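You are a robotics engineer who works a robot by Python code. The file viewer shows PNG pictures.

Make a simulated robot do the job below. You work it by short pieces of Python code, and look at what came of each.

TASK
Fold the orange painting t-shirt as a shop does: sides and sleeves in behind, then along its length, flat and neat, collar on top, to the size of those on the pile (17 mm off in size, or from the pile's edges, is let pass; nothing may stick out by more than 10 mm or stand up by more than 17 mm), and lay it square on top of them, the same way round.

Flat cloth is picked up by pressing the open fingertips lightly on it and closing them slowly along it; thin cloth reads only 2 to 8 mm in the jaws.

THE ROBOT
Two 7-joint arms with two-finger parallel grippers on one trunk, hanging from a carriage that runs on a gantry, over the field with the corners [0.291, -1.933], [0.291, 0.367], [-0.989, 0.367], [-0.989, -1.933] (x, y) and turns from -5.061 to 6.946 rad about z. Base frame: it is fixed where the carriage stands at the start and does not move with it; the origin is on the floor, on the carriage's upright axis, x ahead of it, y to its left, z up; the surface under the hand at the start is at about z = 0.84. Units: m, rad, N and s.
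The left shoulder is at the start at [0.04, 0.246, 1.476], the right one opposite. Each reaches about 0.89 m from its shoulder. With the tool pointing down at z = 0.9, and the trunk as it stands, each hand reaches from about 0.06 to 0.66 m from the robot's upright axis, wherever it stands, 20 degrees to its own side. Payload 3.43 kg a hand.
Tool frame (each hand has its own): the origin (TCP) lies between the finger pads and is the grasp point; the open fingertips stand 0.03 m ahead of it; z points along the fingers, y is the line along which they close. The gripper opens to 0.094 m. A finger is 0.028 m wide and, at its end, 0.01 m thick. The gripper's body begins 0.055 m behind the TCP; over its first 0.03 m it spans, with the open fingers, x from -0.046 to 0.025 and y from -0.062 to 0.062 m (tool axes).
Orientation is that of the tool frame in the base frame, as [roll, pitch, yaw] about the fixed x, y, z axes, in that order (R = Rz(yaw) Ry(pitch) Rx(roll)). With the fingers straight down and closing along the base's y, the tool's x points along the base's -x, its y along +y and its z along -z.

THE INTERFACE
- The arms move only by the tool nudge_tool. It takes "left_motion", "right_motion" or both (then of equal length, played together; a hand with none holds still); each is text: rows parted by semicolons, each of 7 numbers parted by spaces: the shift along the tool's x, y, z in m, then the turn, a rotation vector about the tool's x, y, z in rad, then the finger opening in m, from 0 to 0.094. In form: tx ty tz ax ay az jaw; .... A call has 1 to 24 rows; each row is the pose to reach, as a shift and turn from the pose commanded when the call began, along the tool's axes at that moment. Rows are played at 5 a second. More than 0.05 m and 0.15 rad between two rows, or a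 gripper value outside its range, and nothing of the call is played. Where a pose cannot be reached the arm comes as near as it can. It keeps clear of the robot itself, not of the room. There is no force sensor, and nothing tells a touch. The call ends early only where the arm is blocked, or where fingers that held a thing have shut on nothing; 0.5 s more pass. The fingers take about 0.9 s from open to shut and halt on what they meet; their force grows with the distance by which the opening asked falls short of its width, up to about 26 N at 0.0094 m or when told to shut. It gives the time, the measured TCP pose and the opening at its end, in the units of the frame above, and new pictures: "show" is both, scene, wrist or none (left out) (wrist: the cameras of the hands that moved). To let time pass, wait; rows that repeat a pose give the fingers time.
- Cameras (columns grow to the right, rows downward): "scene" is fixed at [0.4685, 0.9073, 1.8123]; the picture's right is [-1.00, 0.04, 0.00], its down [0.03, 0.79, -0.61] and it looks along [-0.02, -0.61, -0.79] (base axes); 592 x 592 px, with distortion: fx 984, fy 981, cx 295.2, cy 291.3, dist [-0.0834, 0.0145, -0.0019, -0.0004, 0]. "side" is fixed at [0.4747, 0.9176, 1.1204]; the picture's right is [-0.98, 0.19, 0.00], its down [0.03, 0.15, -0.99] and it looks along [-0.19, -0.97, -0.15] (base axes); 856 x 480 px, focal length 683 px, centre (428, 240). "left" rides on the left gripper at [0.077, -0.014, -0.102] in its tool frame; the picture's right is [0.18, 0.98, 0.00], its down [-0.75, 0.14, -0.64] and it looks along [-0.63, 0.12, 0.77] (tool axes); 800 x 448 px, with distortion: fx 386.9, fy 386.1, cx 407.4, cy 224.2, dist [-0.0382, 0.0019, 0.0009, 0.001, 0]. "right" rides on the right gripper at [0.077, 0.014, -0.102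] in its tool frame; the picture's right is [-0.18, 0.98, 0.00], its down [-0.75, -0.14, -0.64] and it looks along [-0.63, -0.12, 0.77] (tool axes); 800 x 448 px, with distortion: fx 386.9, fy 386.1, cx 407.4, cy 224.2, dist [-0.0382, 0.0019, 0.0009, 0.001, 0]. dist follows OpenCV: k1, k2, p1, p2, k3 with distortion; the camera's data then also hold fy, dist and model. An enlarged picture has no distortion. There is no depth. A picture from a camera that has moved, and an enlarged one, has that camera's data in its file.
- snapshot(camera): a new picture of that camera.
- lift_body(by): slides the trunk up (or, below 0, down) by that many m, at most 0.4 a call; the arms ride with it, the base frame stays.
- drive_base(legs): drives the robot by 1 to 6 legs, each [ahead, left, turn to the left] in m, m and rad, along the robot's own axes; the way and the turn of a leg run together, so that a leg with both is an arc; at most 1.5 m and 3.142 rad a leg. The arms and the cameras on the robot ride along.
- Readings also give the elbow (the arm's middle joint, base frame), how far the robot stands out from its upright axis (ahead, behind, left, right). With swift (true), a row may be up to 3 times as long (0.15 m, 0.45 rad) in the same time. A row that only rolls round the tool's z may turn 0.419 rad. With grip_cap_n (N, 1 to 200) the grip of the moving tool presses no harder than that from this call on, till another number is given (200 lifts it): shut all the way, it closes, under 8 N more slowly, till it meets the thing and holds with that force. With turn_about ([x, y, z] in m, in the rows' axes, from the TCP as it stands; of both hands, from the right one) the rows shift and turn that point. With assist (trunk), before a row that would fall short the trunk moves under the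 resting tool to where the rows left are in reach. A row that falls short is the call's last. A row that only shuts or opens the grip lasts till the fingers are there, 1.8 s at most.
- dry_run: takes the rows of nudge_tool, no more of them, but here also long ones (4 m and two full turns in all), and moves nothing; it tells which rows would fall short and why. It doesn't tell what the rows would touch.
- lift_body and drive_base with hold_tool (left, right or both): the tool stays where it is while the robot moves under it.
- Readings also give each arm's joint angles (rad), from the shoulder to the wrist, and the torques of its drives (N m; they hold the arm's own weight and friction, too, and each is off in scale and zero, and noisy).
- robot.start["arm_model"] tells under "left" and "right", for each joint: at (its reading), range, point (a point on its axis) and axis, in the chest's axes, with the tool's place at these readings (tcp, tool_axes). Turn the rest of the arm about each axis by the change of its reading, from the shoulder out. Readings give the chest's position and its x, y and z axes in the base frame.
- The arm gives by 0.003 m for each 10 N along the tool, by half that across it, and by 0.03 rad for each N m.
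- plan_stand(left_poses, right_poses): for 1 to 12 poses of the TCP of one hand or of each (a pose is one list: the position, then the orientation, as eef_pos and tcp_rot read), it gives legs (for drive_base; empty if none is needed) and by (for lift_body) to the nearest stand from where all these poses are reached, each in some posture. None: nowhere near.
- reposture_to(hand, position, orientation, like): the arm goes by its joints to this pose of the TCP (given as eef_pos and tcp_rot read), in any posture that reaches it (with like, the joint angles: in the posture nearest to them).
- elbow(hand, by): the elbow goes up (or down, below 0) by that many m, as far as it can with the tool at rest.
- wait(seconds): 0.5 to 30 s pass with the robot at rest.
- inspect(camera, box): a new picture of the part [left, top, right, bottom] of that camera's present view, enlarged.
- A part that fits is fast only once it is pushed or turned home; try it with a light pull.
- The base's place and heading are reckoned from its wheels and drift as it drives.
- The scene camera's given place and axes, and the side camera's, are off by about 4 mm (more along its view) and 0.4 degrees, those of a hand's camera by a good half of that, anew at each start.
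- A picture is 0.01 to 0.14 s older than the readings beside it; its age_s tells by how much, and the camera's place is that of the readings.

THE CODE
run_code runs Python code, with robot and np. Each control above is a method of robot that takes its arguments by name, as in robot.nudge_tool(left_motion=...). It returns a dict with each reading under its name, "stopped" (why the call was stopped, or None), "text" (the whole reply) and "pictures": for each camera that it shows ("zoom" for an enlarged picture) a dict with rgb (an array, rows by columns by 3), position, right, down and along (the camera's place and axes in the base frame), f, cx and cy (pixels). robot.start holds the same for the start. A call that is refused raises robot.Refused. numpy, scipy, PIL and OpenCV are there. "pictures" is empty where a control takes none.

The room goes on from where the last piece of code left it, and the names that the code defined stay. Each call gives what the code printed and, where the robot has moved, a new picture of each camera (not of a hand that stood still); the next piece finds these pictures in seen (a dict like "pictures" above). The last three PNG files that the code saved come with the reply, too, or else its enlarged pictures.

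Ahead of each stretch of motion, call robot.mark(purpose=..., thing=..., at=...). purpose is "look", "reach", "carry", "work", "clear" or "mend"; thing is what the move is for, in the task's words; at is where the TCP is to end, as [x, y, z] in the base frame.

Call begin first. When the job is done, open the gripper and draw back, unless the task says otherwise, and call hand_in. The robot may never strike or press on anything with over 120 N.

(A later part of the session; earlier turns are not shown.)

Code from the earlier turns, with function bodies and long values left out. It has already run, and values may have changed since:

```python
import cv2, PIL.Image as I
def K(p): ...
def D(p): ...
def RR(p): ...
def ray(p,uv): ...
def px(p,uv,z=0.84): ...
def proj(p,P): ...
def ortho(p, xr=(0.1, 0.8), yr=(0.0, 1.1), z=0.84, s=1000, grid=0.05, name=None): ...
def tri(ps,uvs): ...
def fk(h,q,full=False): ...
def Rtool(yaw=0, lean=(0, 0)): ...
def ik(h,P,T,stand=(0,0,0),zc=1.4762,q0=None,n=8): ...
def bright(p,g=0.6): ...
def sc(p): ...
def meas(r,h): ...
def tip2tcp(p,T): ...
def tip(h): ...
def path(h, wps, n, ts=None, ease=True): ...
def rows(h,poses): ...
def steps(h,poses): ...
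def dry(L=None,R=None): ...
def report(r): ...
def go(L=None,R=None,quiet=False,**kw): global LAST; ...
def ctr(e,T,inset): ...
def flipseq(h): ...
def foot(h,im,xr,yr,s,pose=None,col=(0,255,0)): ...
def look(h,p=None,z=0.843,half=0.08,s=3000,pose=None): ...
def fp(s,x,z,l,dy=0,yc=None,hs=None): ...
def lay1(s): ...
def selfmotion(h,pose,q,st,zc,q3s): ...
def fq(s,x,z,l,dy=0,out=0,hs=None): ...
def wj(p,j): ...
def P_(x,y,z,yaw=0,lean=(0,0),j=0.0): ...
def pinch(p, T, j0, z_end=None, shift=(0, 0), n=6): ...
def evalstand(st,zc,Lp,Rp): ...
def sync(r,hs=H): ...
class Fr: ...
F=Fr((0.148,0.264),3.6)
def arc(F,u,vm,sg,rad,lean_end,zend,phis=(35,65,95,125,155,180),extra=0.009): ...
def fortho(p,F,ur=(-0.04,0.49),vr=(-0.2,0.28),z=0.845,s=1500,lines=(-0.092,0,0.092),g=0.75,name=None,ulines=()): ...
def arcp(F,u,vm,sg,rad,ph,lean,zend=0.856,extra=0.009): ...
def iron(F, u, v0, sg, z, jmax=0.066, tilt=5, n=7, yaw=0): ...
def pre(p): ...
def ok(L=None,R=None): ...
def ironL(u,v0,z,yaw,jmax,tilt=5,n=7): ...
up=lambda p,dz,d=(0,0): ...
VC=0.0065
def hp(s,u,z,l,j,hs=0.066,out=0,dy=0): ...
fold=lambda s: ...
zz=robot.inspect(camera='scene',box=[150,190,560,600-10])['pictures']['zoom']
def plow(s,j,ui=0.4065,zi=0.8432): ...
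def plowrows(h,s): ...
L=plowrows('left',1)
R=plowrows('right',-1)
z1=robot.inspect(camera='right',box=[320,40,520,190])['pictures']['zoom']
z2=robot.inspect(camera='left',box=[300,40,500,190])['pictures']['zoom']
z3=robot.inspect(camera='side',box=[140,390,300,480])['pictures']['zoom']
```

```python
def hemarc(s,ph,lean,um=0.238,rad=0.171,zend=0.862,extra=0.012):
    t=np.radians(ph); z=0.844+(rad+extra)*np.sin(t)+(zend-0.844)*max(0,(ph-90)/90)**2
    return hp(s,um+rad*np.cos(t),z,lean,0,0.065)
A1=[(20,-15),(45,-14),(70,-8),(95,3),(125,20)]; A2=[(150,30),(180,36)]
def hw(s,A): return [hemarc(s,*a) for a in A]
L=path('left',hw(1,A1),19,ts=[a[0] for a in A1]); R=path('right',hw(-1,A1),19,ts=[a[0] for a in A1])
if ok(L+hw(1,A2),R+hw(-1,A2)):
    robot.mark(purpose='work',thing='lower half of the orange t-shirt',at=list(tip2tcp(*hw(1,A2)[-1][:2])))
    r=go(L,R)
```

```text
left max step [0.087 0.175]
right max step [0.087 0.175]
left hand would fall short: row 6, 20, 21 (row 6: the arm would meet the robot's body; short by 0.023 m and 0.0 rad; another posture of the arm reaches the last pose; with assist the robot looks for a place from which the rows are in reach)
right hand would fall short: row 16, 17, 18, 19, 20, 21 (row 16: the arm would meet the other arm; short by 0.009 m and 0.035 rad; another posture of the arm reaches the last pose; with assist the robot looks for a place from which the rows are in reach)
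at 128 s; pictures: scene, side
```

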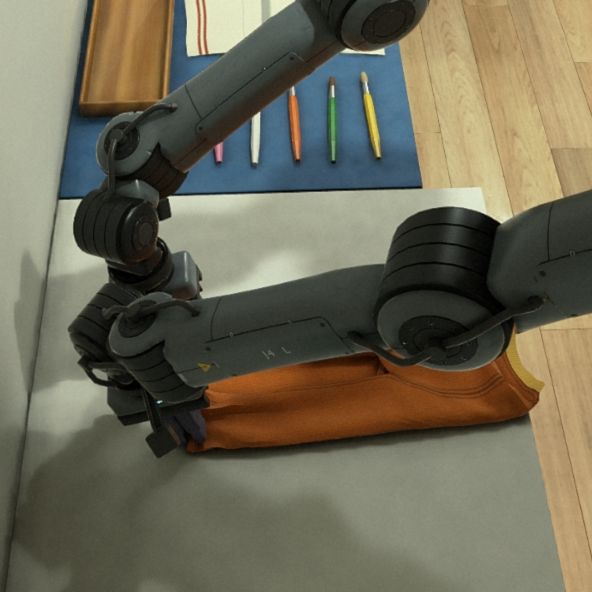

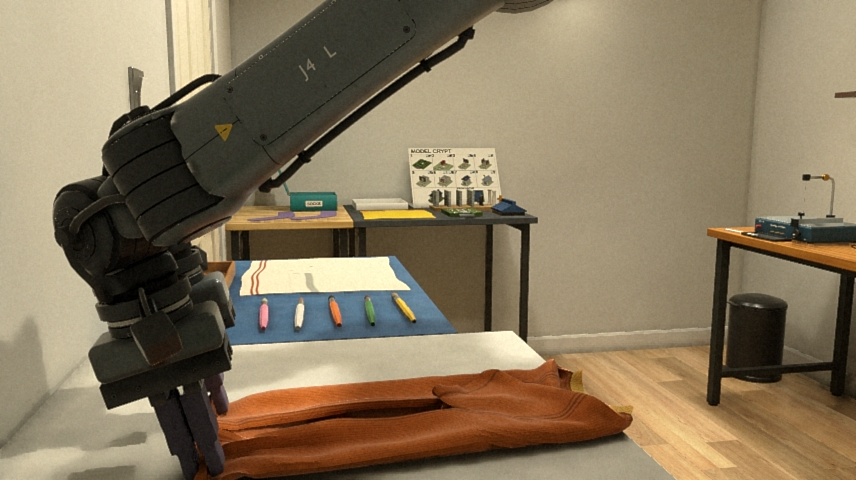

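```python
def hemarc(s,ph,lean,out=0,um=0.238,rad=0.171,zend=0.862,extra=0.012):
    t=np.radians(ph); z=0.844+(rad+extra)*np.sin(t)+(zend-0.844)*max(0,(ph-90)/90)**2
    return hp(s,um+rad*np.cos(t),z,lean,0,0.065,out)
def q_ok(L,R):
    t=robot.dry_run(left_motion=rows('left',L),right_motion=rows('right',R))['text']; return t
for o in (5,9):
  for le in (25,36):
    A=[(20,-9,2),(45,-2,o*0.7),(70,4,o),(95,10,o),(125,0.55*le,o),(150,0.8*le,o),(180,le,o)]
    L=path('left',hw(1,A),24,ts=[a[0] for a in A]); R=path('right',hw(-1,A),24,ts=[a[0] for a in A])
    print(o,le,np.round(steps('left',L),3),q_ok(L,R))
```

```text
5 25 [0.032 0.042] left hand would fall short: row 5, 6, 7, 8, 9, 10, 11, 12, 13, 14, 15, 16, 17, 18, 19, 20, 21, 22, 23, 24 (row 5: the arm would meet the robot's body; short by 0.009 m and 0.017 rad; another posture of the arm reaches the last pose; with assist the robot looks for a place from which the rows are in reach)
5 36 [0.032 0.057] left hand would fall short: row 5, 6, 7, 8, 9, 10, 11, 12, 13, 14, 15, 16, 17, 18, 19, 20, 21, 22, 23, 24 (row 5: the arm would meet the robot's body; short by 0.009 m and 0.017 rad; another posture of the arm reaches the last pose; with assist the robot looks for a place from which the rows are in reach)
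9 25 [0.032 0.045] left hand would fall short: row 5 (row 5: the arm would meet the robot's body; short by 0.011 m and 0.017 rad; another posture of the arm reaches the last pose; with assist the robot looks for a place from which the rows are in reach)
9 36 [0.032 0.056] left hand would fall short: row 5, 18, 19, 20, 21, 22, 23, 24 (row 5: the arm would meet the robot's body; short by 0.011 m and 0.017 rad; another posture of the arm reaches the last pose; with assist the robot looks for a place from which the rows are in reach)
at 128 s; pictures: scene, side
```

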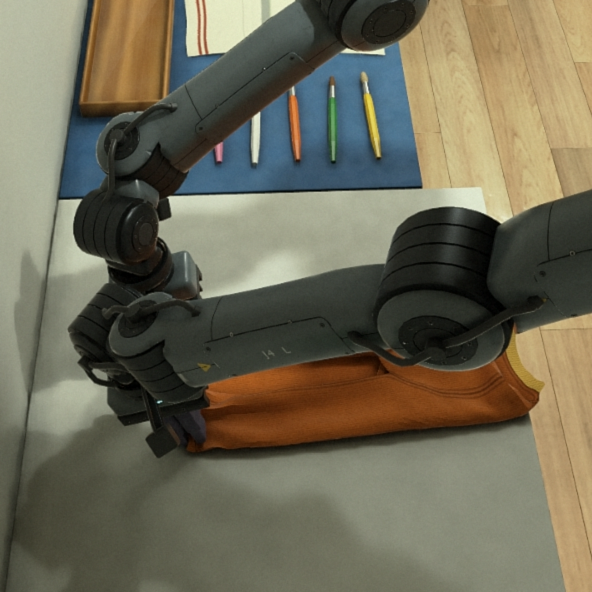

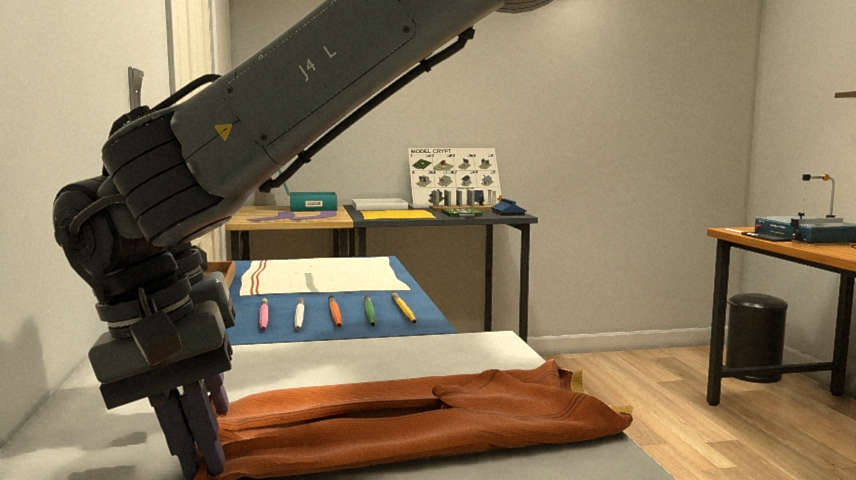

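```python
res=[]
for o0,l0,l1 in [(6,-12,-8),(8,-12,-6),(8,-5,0),(5,-15,-14),(9,-14,-12),(6,-4,5)]:
  for o,le in [(9,25),(12,30)]:
    A=[(20,l0,o0),(45,l1,o),(70,(l1+10)/2,o),(95,10,o),(125,0.6*le,o),(150,0.8*le,o),(180,le,o)]
    L=path('left',hw(1,A),24,ts=[a[0] for a in A]); R=path('right',hw(-1,A),24,ts=[a[0] for a in A])
    print(o0,l0,l1,o,le,q_ok(L,R)[:170])
```

```text
6 -12 -8 9 25 left hand would fall short: row 6, 7, 8, 9, 10, 11, 12, 13, 14, 15, 16, 17, 18, 19, 20, 21, 22, 23, 24 (row 6: the arm would meet the robot's body; short by 0.022 m and 0
6 -12 -8 12 30 left hand would fall short: row 6, 7, 8, 9, 10, 11, 12, 13, 14, 15, 16, 17, 18, 19, 20, 21, 22, 23, 24 (row 6: the arm would meet the robot's body; short by 0.022 m and 0
8 -12 -6 9 25 left hand would fall short: row 6, 7, 8, 9, 10, 11, 12, 13, 14, 15, 16, 17, 18, 19, 20, 21, 22, 23, 24 (row 6: the arm would meet the robot's body; short by 0.022 m and 0
8 -12 -6 12 30 left hand would fall short: row 6, 7, 8, 9, 10, 11, 12, 13, 14, 15, 16, 17, 18, 19, 20, 21, 22, 23, 24 (row 6: the arm would meet the robot's body; short by 0.022 m and 0
8 -5 0 9 25 left hand would fall short: row 6, 7, 8, 9, 10, 11, 12, 13, 14, 15, 16, 17, 18, 19, 20, 21, 22, 23, 24 (row 6: the arm would meet the robot's body; short by 0.012 m and 0
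8 -5 0 12 30 left hand would fall short: row 6, 7, 8, 9, 10, 11, 12, 13, 14, 15, 16, 17, 18, 19, 20, 21, 22, 23 (row 6: the arm would meet the robot's body; short by 0.018 m and 0.017
5 -15 -14 9 25 every row is in reach
5 -15 -14 12 30 every row is in reach
9 -14 -12 9 25 left hand would fall short: row 6, 7, 8, 9, 10, 11, 12, 13, 14, 15, 16, 17, 18, 19, 20, 21, 22, 23, 24 (row 6: the arm would meet the robot's body; short by 0.02 m and 0.
9 -14 -12 12 30 left hand would fall short: row 6, 7, 8, 9, 10, 11, 12, 13, 14, 15, 16, 17, 18, 19, 20, 21, 22, 23, 24 (row 6: the arm would meet the robot's body; short by 0.02 m and 0.
6 -4 5 9 25 left hand would fall short: row 6, 7, 8, 9, 10, 11, 12, 13, 14, 15, 16, 17 (row 6: the arm would meet the robot's body; short by 0.022 m and 0.052 rad; another posture of
6 -4 5 12 30 left hand would fall short: row 6, 7, 8, 9, 10, 11, 12, 13, 14, 15, 16, 17, 18, 19 (row 6: the arm would meet the robot's body; short by 0.01 m and 0.017 rad; another pos
at 128 s; pictures: scene, side
```

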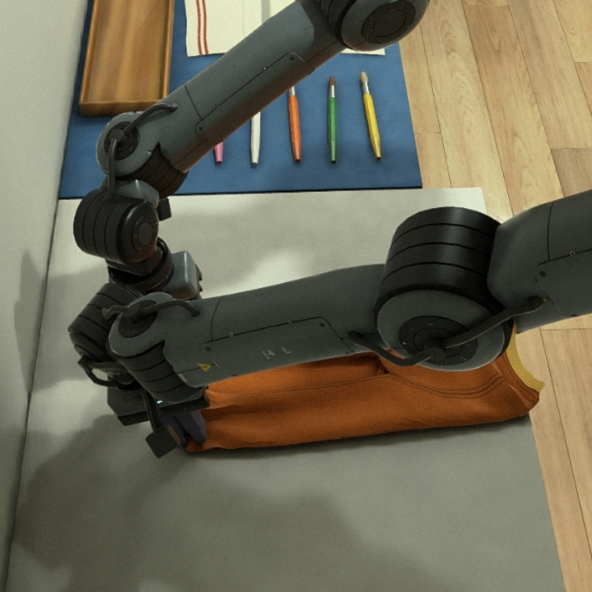

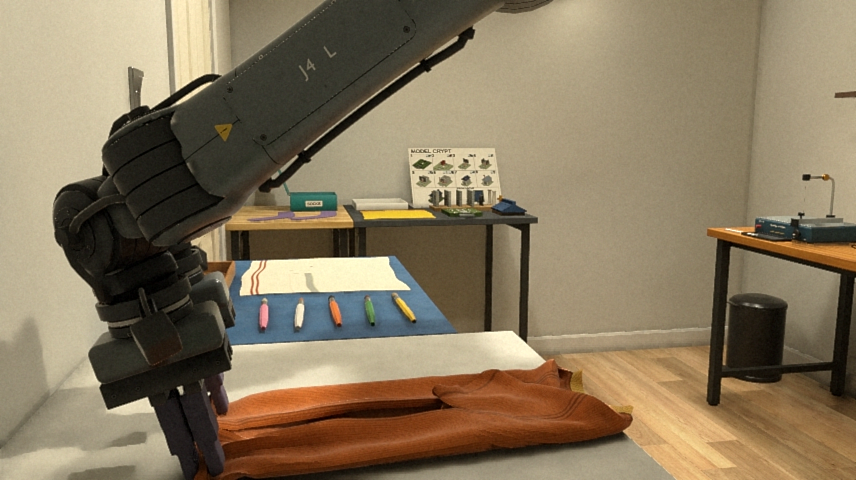

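```python
o,le=9,25
A=[(20,-15,5),(45,-14,o),(70,-2,o),(95,10,o),(125,0.6*le,o),(150,0.8*le,o),(180,le,o)]
L=path('left',hw(1,A),24,ts=[a[0] for a in A]); R=path('right',hw(-1,A),24,ts=[a[0] for a in A])
if ok(L,R):
    robot.mark(purpose='work',thing='lower half of the orange t-shirt',at=list(tip2tcp(*L[-1][:2])))
    r=go(L[:17],R[:17]); Lr,Rr=L[17:],R[17:]
```

```text
left max step [0.033 0.084]
right max step [0.033 0.084]
every row is in reach
t 133.7 stopped None chest [0.0601, 0.3066, 1.4766]
left tip [0.2552 0.3422 0.9736] err mm [-0.  -0.2 -0.3] rot err [ 0.003 -0.002 -0.003] jaw 0.0061 q [1.216, -0.021, -2.253, 2.182, -1.314, -1.004, 2.299] tq [17.59, -2.96, 4.62, 5.45, -0.31, -0.21, 0.09]
right tip [0.2633 0.2126 0.9737] err mm [-0.1 -0.1 -0.3] rot err [ 0.    -0.002 -0.   ] jaw 0.0063 q [-0.089, 0.803, -1.323, 2.339, 0.639, -1.264, -0.817] tq [2.59, 6.1, 2.19, 8.71, 0.09, 0.35, -0.19]
at 134 s; pictures: scene, right, left, side
```

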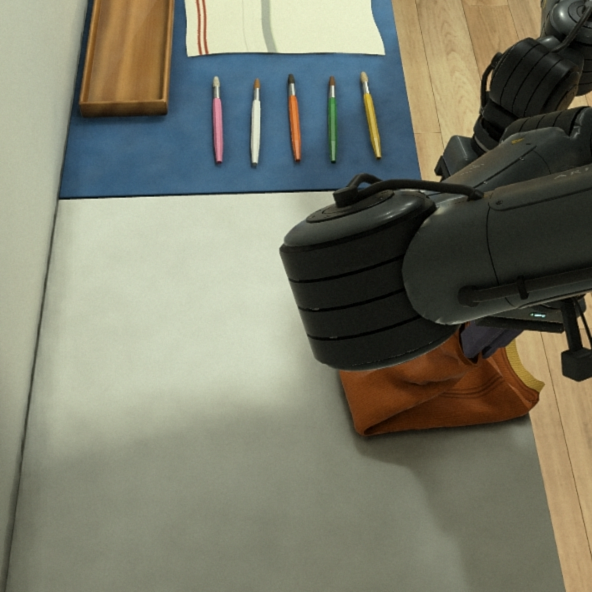

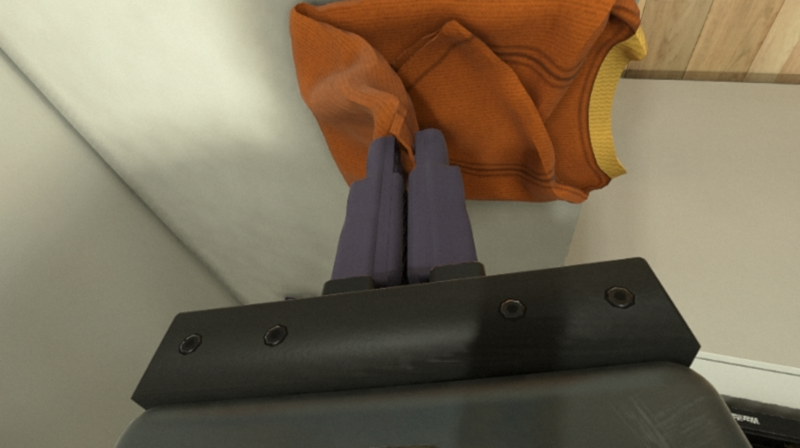

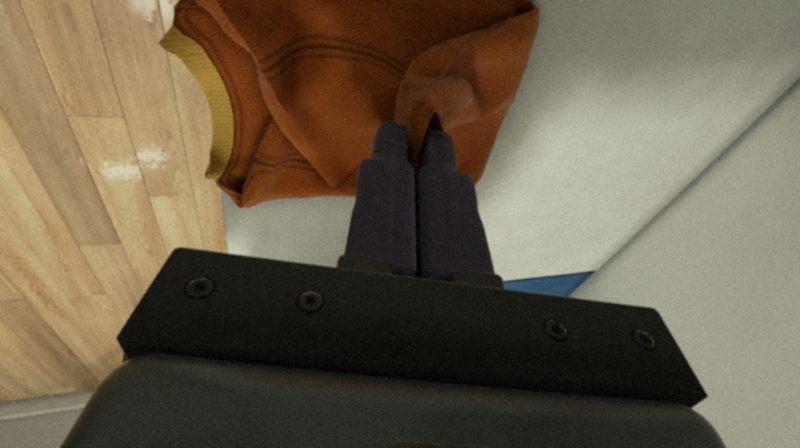

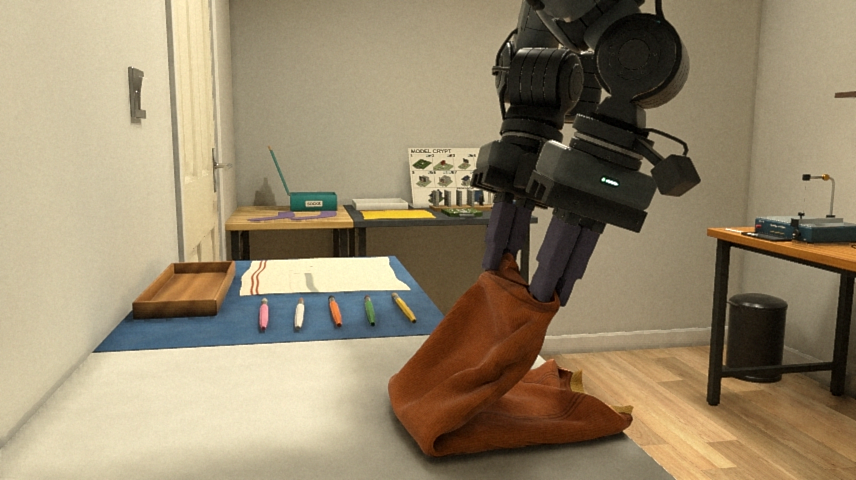

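```python
def hemarc(s,ph,lean,out=0,um=0.238,rad=0.171,zend=0.862,extra=0.012,hs=0.065):
    t=np.radians(ph); z=0.844+(rad+extra)*np.sin(t)+(zend-0.844)*max(0,(ph-90)/90)**2
    return hp(s,um+rad*np.cos(t),z,lean,0,hs,out)
good=None
for o,le in [(3,25),(5,25),(5,18),(7,25),(9,25)]:
    f=lambda s:[hemarc(s,158,0.85*le,o,hs=0.066),hemarc(s,180,le,o,um=0.240,zend=0.866,hs=0.0665)]
    L=path('left',f(1),10); R=path('right',f(-1),10); t=q_ok(L,R); print(o,le,t[:150])
    if t.startswith('every'): good=(o,le); break
if good:
    r=go(L,R,show='both'); pc=r['pictures']
    kw=dict(ur=(-0.03,0.28),vr=(-0.13,0.14),s=1500,lines=(VC-0.09,VC,VC+0.09),ulines=(0.005,0.23))
    I.fromarray(np.hstack([fortho(sc(pc['scene']),F,z=0.852,**kw),fortho(pc['left'],F,z=0.852,**kw),fortho(pc['right'],F,z=0.852,**kw)])).save('a.png')
```

```text
3 25 every row is in reach
t 136.7 stopped None chest [0.0603, 0.3064, 1.476]
left tip [0.2126 0.3408 0.8659] err mm [ 0.4 -0.3 -0.1] rot err [-0.001  0.    -0.001] jaw 0.0034 q [0.888, -0.215, -2.47, 1.761, -1.375, -1.166, 2.398] tq [12.33, -6.21, 3.53, 5.6, -0.55, -0.19, 0.02]
right tip [0.2205 0.2091 0.8663] err mm [0.  0.7 0.4] rot err [-0.002  0.004 -0.   ] jaw 0.0061 q [0.094, 0.623, -1.822, 1.927, 1.152, -1.033, -0.899] tq [2.11, 4.52, 0.68, 7.38, 0.33, 0.36, -0.21]
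at 137 s; pictures: scene, right, left, side, a.png
```

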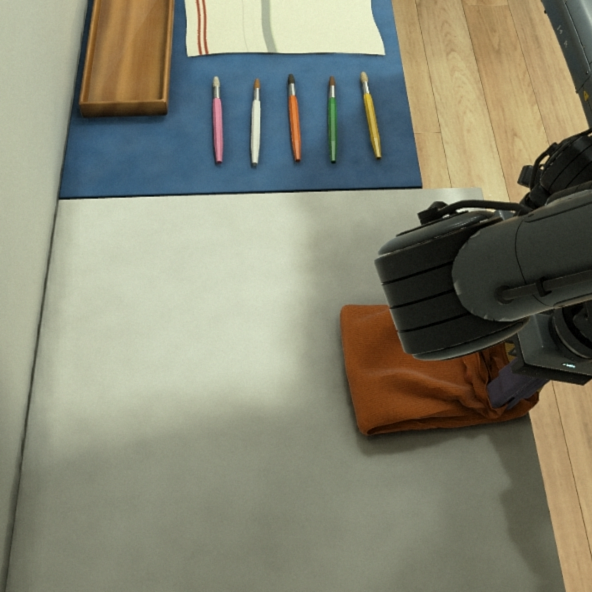

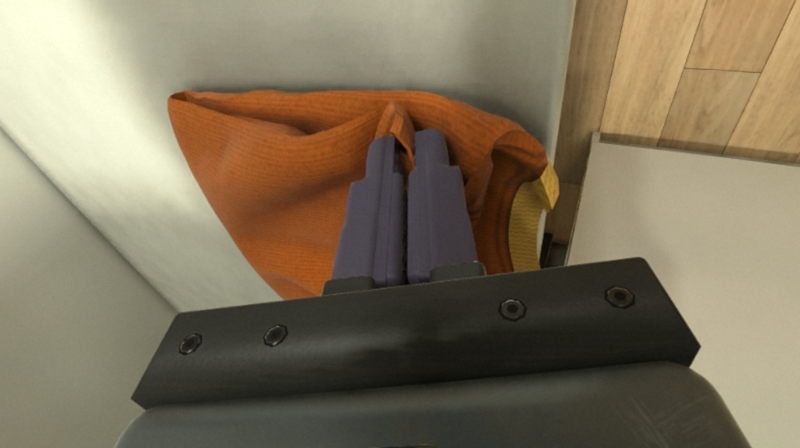

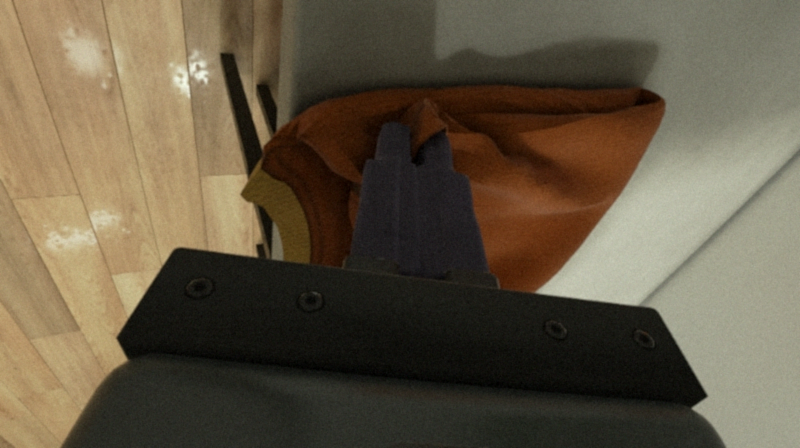

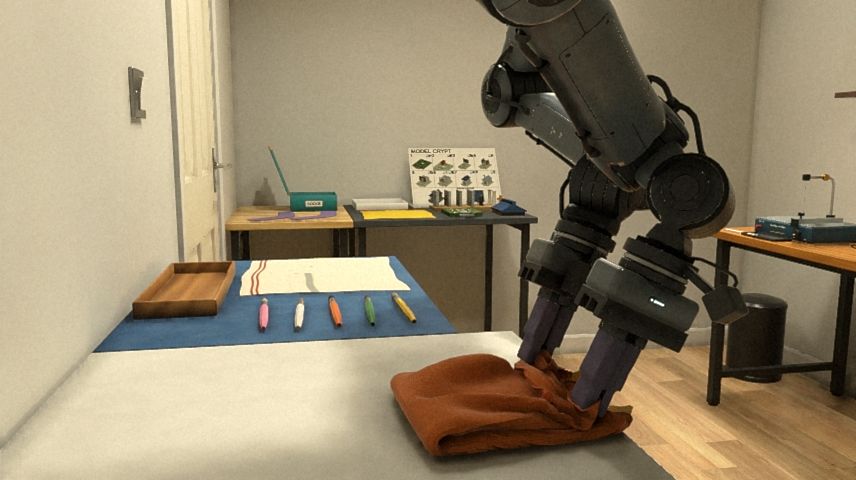

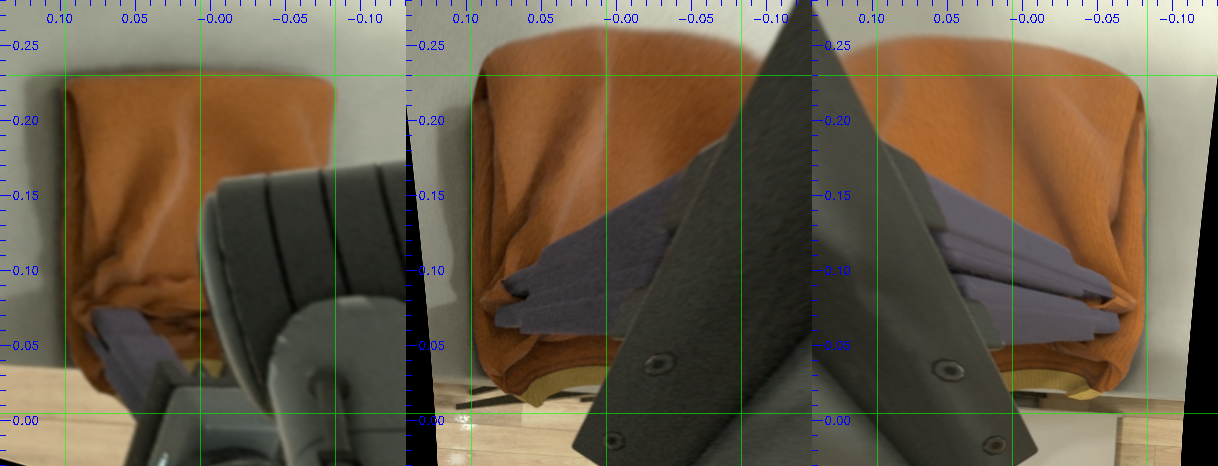

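```python
z1=robot.inspect(camera='side',box=[380,320,650,470])['pictures']['zoom']
z2=robot.inspect(camera='scene',box=[420,320,550,450])['pictures']['zoom']
z3=robot.inspect(camera='side',box=[490,340,640,440])['pictures']['zoom']
I.fromarray(bright(z1,0.65)['rgb']).save('a.png');I.fromarray(bright(z2,0.55)['rgb']).save('b.png');I.fromarray(bright(z3,0.55)['rgb']).save('c.png')
```

```text
at 137 s; pictures: a.png, b.png, c.png
```

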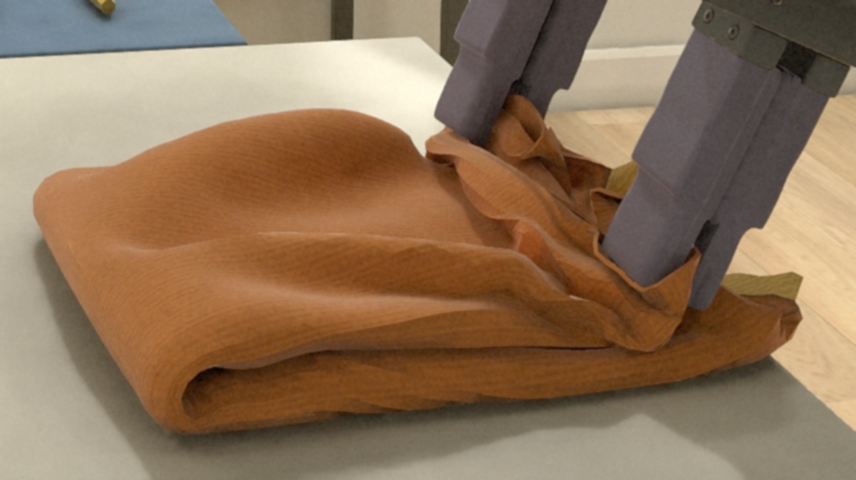

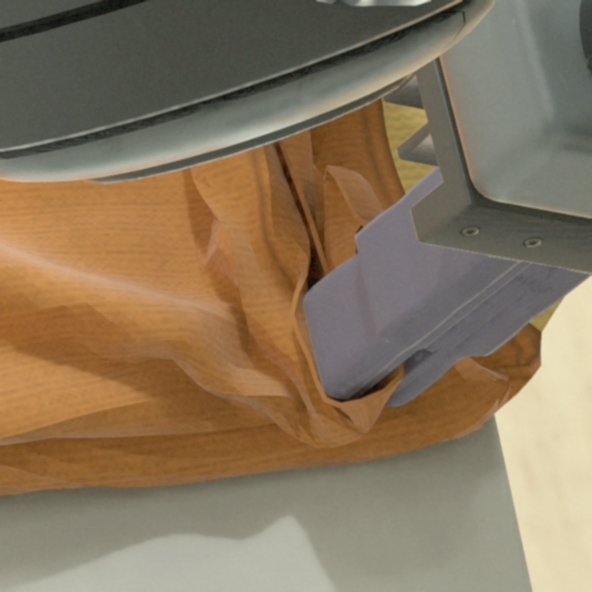

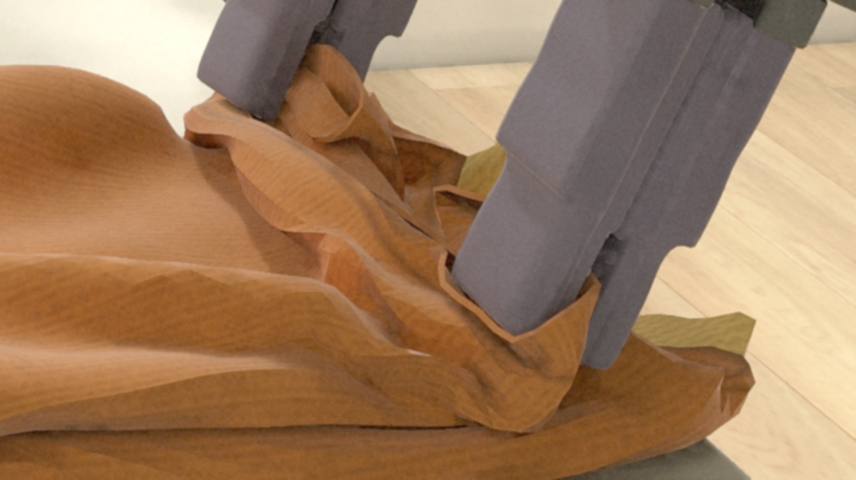

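```python
def rel(s): return [hp(s,0.067,0.862,24,0,0.069,3),hp(s,0.066,0.859,22,0,0.071,3),hp(s,0.065,0.859,19,0.014,0.071,3),hp(s,0.061,0.859,15,0.026,0.071,3),hp(s,0.054,0.858,10,0.036,0.071,3),hp(s,0.046,0.858,6,0.04,0.071,3),hp(s,0.042,0.866,4,0.04,0.071,3),hp(s,0.045,0.884,2,0.04,0.073,3),hp(s,0.06,0.905,0,0.036,0.078,3),hp(s,0.085,0.92,0,0.03,0.085,3),hp(s,0.11,0.925,0,0.02,0.09,3)]
L=rel(1);R=rel(-1)
if ok(L,R):
    robot.mark(purpose='clear',thing='lower half of the orange t-shirt',at=list(tip2tcp(*L[-1][:2])))
    r=go(L,R,show='both'); pc=r['pictures']
    I.fromarray(np.hstack([fortho(sc(pc['scene']),F,z=0.858,**kw),fortho(pc['left'],F,z=0.858,**kw),fortho(pc['right'],F,z=0.858,**kw)])).save('a.png')
    z1=robot.inspect(camera='side',box=[380,320,650,470])['pictures']['zoom']; I.fromarray(bright(z1,0.65)['rgb']).save('b.png')
```

```text
left max step [0.03  0.087]
right max step [0.03  0.087]
every row is in reach
t 140.0 stopped None chest [0.0603, 0.3065, 1.4768]
left tip [0.2514 0.3666 0.9254] err mm [-0.3 -0.6  0.4] rot err [-0.002  0.     0.001] jaw 0.0198 q [1.131, 0.25, -2.129, 2.025, -1.068, -0.677, 1.726] tq [18.28, -2.04, 4.66, 5.38, 0.13, 0.0, 0.05]
right tip [0.2633 0.1885 0.9255] err mm [0.3 0.9 0.5] rot err [-0.     0.001 -0.   ] jaw 0.0196 q [-0.583, 0.168, -0.307, 2.161, -0.485, -1.536, -0.757] tq [0.22, 1.81, -0.7, 8.14, 0.05, 0.07, -0.18]
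at 140 s; pictures: scene, right, left, side, a.png, b.png
```

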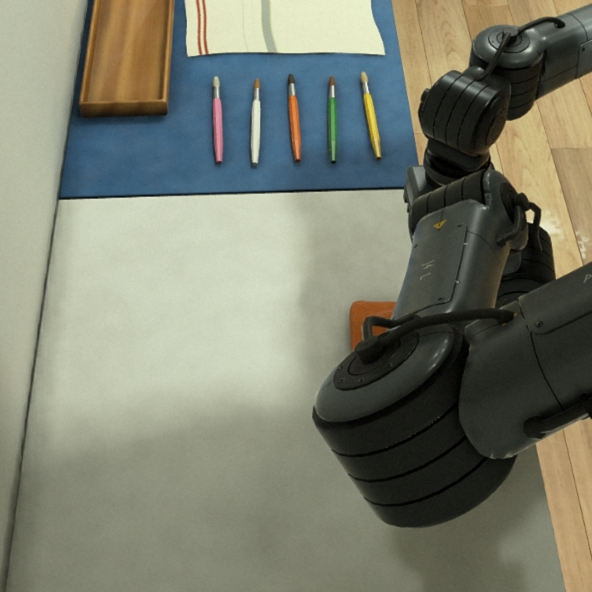

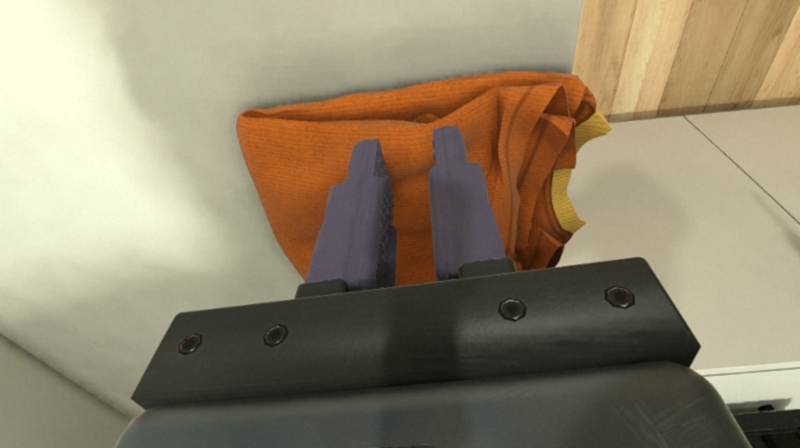

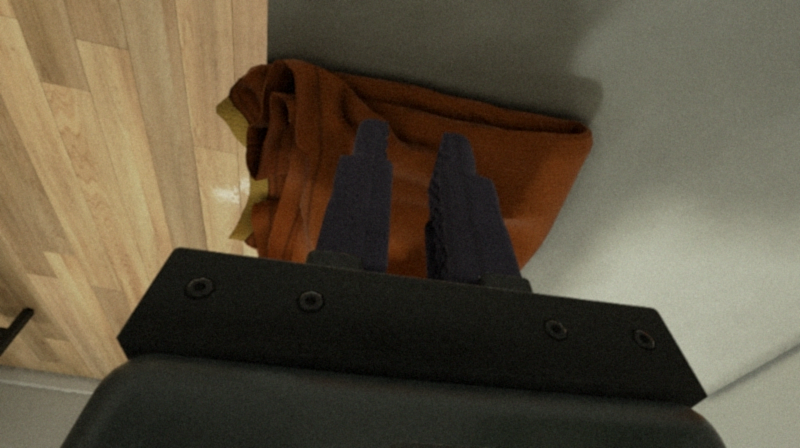

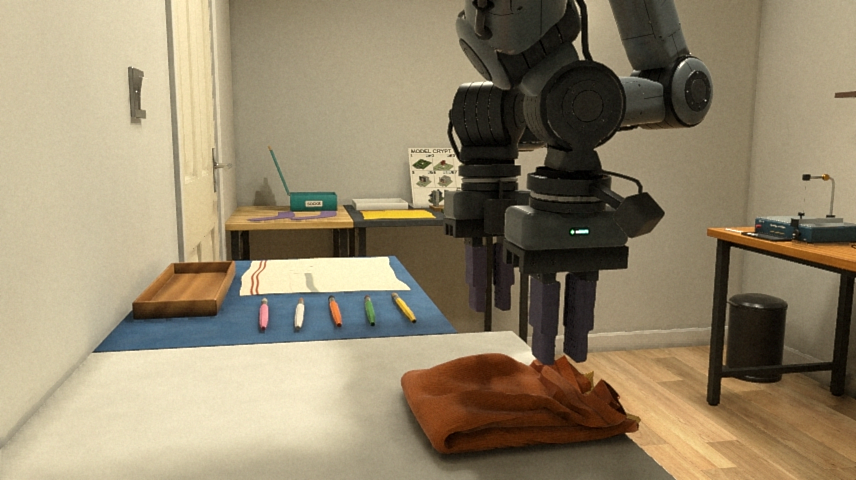

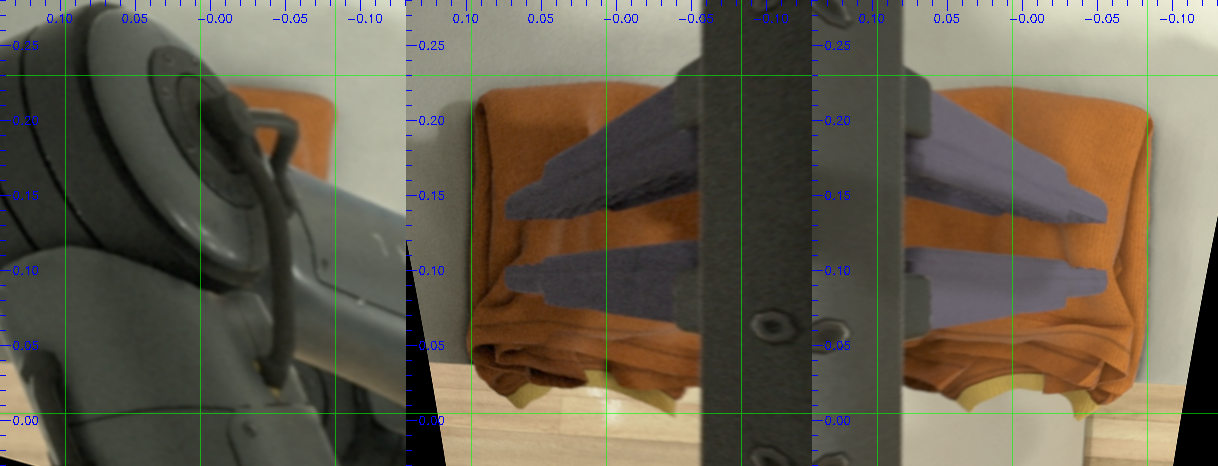

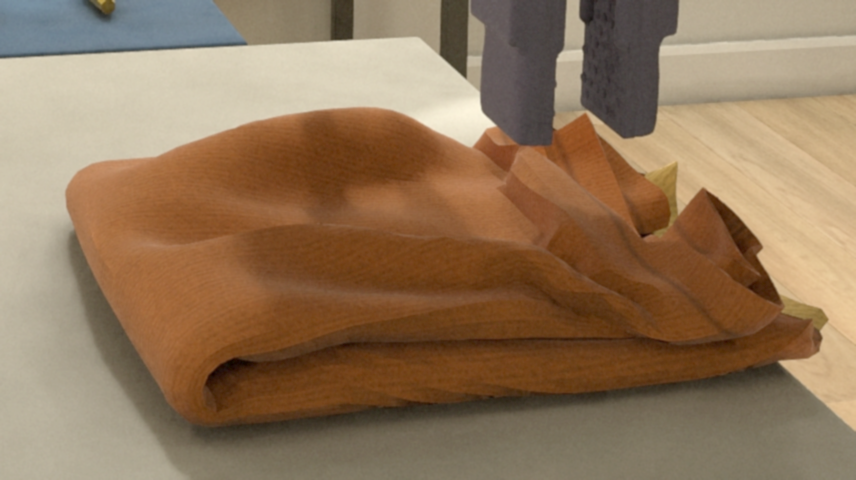

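```python
def ironU(s,u0,z,hs,jmax,tilt=4,n=7,out=0):
    t=np.radians(tilt)
    return [hp(s,u0-j/2*np.cos(t),z+j/2*np.sin(t),-tilt,j,hs,out) for j in np.linspace(0.014,jmax,n)]
def seq(h,s):
    a=path(h,[hp(s,0.092,0.885,-4,0.0,0.067,2),hp(s,0.088,0.8485,-4,0.0,0.064,2)],7,ts=[4,7])
    a=[wj(p,j) for p,j in zip(a,[0.013,0,0,0,0,0,0])]
    return a+ironU(s,0.088,0.8485,0.064,0.072,out=2)
L=seq('left',1);R=seq('right',-1)
if ok(L,R):
    robot.mark(purpose='work',thing='hem of the orange t-shirt',at=list(tip2tcp(*L[-1][:2])))
    r=go(L,R,show='both'); pc=r['pictures']
    z1=robot.inspect(camera='side',box=[380,320,650,470])['pictures']['zoom']; I.fromarray(bright(z1,0.65)['rgb']).save('b.png')
```

```text
left max step [0.015 0.022]
right max step [0.015 0.022]
every row is in reach
t 143.3 stopped None chest [0.0607, 0.3064, 1.4775]
left tip [0.1982 0.3372 0.8528] err mm [ 2.3 -0.4  1.8] rot err [-0.002 -0.012 -0.002] jaw 0.072 q [0.946, 0.127, -2.204, 1.791, -0.932, -0.698, 1.618] tq [12.71, -3.79, 3.27, 5.61, -0.04, 0.49, 0.04]
right tip [0.2064 0.2107 0.8522] err mm [2.5 0.8 1.2] rot err [ 0.001 -0.01  -0.002] jaw 0.0722 q [-0.466, 0.389, -0.641, 1.95, -0.342, -1.361, -0.518] tq [-1.18, 3.09, -0.63, 6.49, -0.21, -0.1, -0.18]
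at 143 s; pictures: scene, right, left, side, b.png
```

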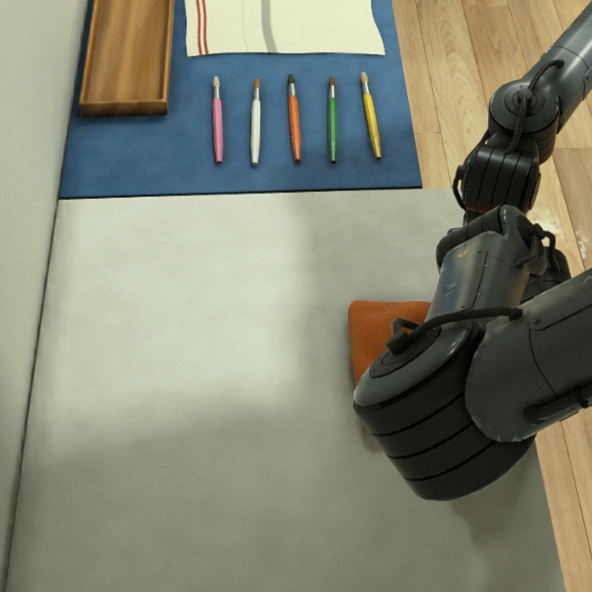

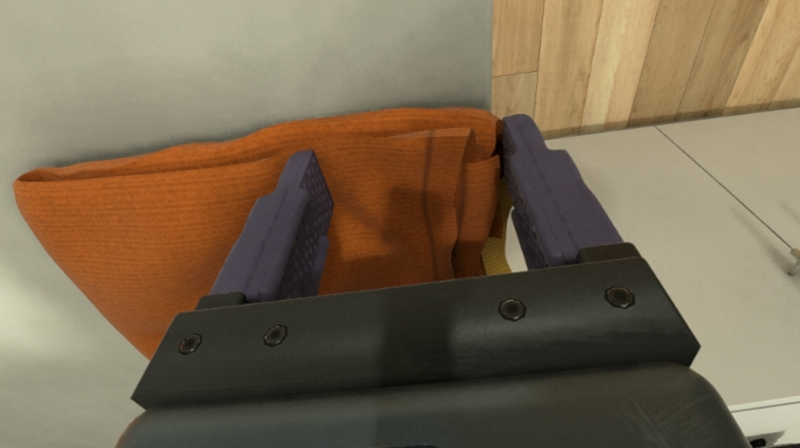

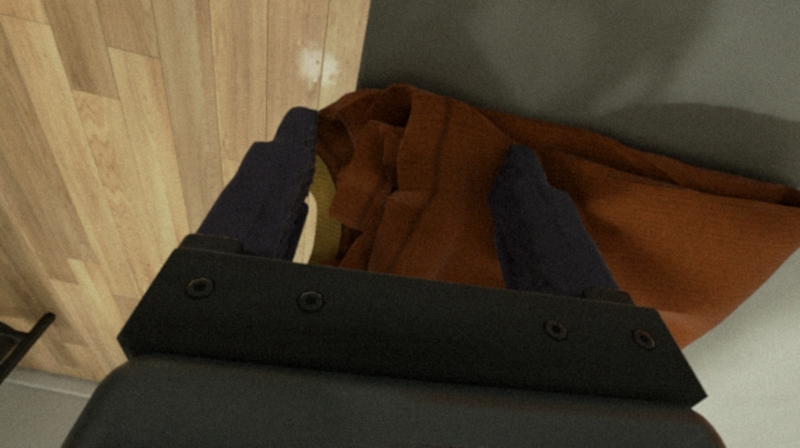

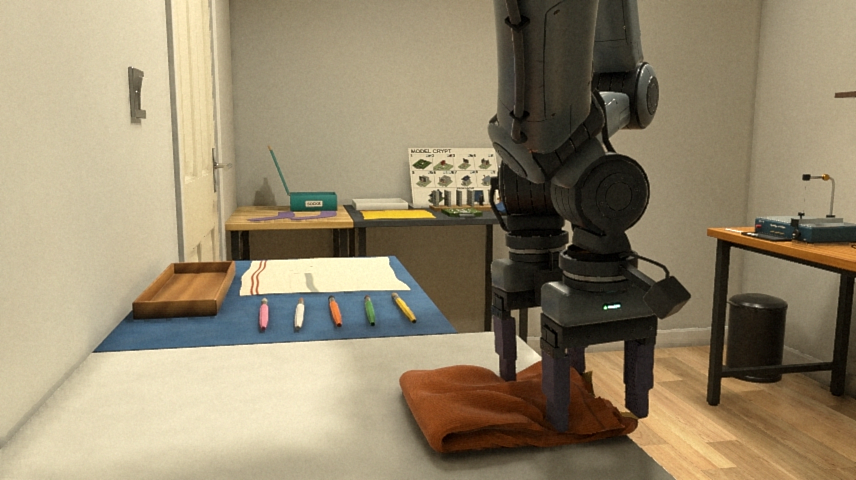

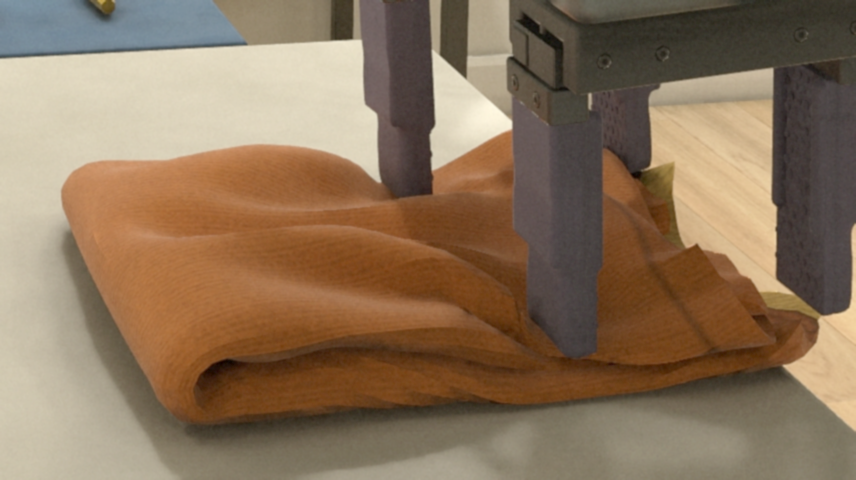

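```python
kw2=dict(ur=(-0.03,0.25),vr=(-0.11,0.12),s=2400,lines=(VC-0.09,VC,VC+0.09),ulines=(0.0,0.025,0.225),g=0.55)
I.fromarray(np.hstack([fortho(pc['left'],F,z=0.855,**kw2),fortho(pc['right'],F,z=0.855,**dict(kw2,g=0.8))])).save('a.png')
```

```text
at 143 s; pictures: a.png
```

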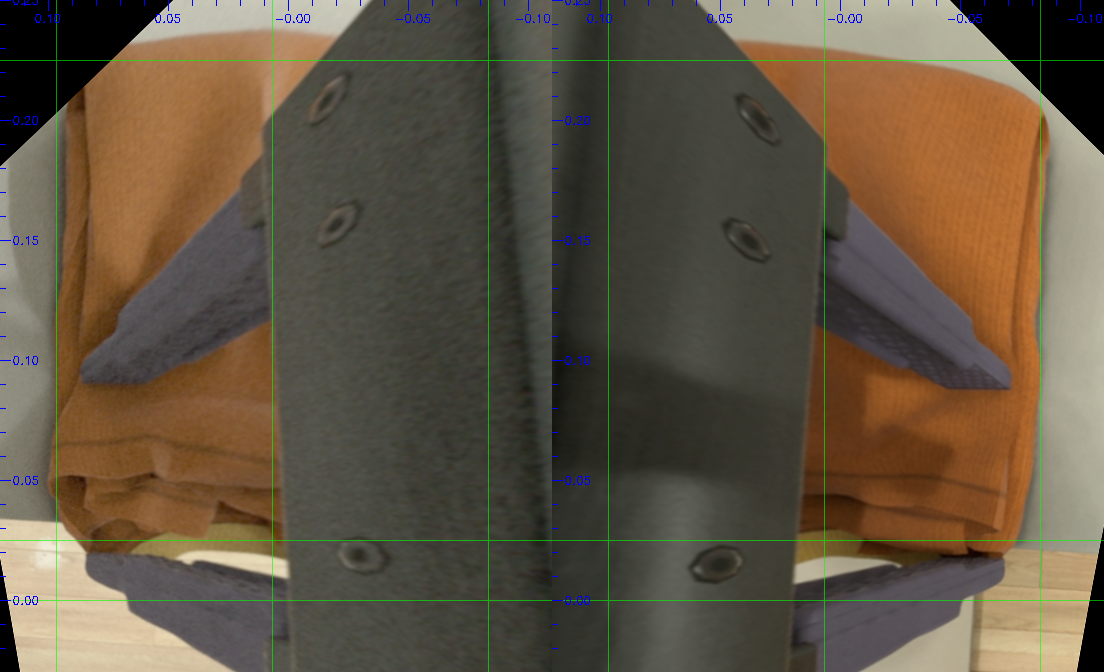

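```python
def sm(s,hs,out,ze,u=0.158,j=0.06):
    t=np.radians(out); return hp(s,u,ze+0.014*np.sin(t),0,j,hs,out)
def seq(h,s,o=20,h0=0.028):
    a=path(h,[hp(s,0.055,0.875,-3,0.07,0.064,4),hp(s,0.10,0.898,0,0.064,0.05,13),sm(s,h0+0.004,o,0.885),sm(s,h0,o,0.8545)],13,ts=[2.5,6,10,13])
    return a+[sm(s,*p) for p in [(h0+0.005,o,0.8537),(h0+0.012,o*0.9,0.8533),(h0+0.02,o*0.7,0.8528),(h0+0.028,o*0.5,0.852),(h0+0.035,o*0.3,0.851),(h0+0.039,o*0.1,0.850),(h0+0.040,0,0.8485)]]
for o,h0 in [(20,0.028),(24,0.028),(20,0.034),(16,0.04)]:
    L=seq('left',1,o,h0);R=seq('right',-1,o,h0); print(o,h0,np.round(steps('left',L),3),q_ok(L,R)[:200])
```

```text
20 0.028 [0.025 0.07 ] every row is in reach
24 0.028 [0.025 0.084] every row is in reach
20 0.034 [0.024 0.07 ] every row is in reach
16 0.04 [0.024 0.062] every row is in reach
at 143 s; pictures: scene, side
```

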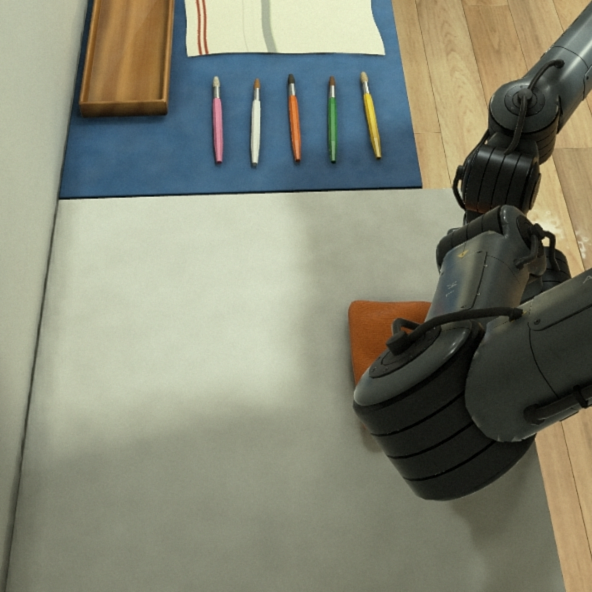

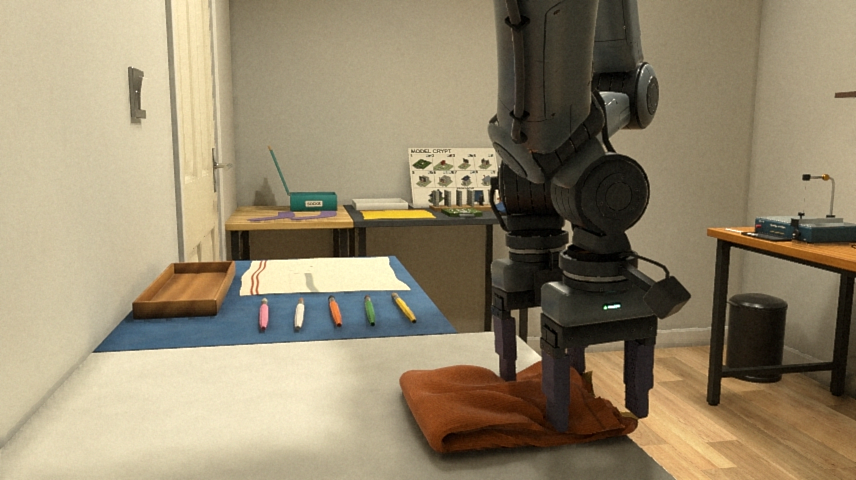

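```python
def seq(h,s,o,h0):
    a=path(h,[hp(s,0.055,0.875,-3,0.07,0.064,4),hp(s,0.10,0.898,0,0.064,0.05,14),sm(s,h0+0.004,o,0.885),sm(s,h0,o,0.8545)],13,ts=[2.5,6,10,13])
    fs=[(0.1,1,0.8538),(0.25,0.9,0.8535),(0.42,0.75,0.853),(0.6,0.55,0.8525),(0.76,0.35,0.8517),(0.9,0.15,0.8508),(0.98,0.04,0.8497),(1,0,0.8487)]
    return a+[sm(s,h0+(0.067-h0)*f,o*g,z) for f,g,z in fs]
L=seq('left',1,24,0.019);R=seq('right',-1,24,0.019)
if ok(L,R):
    robot.mark(purpose='work',thing='folded orange t-shirt',at=list(tip2tcp(*L[-1][:2])))
    r=go(L,R,show='both'); pc=r['pictures']
    z1=robot.inspect(camera='side',box=[380,320,650,470])['pictures']['zoom']; I.fromarray(bright(z1,0.65)['rgb']).save('b.png')
    I.fromarray(np.hstack([fortho(pc['left'],F,z=0.852,**kw2),fortho(pc['right'],F,z=0.852,**dict(kw2,g=0.8))])).save('a.png')
```

```text
left max step [0.026 0.084]
right max step [0.026 0.084]
every row is in reach
t 149.1 stopped None chest [0.0604, 0.3063, 1.4765]
left tip [0.3022 0.3451 0.8515] err mm [ 1.2 -2.   2.8] rot err [-0.007  0.003  0.005] jaw 0.0599 q [1.019, 0.168, -2.101, 1.648, -0.97, -0.583, 1.47] tq [18.06, 0.79, 2.34, 2.87, -1.64, -0.11, -0.03]
right tip [0.3104 0.2148 0.8506] err mm [0.9 1.2 1.9] rot err [ 0.002 -0.001 -0.004] jaw 0.06 q [-0.096, 0.337, -0.628, 1.74, -1.094, -1.332, 0.171] tq [5.18, 4.82, 2.46, 5.66, 0.05, -0.73, -0.16]
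at 149 s; pictures: scene, right, left, side, b.png, a.png
```

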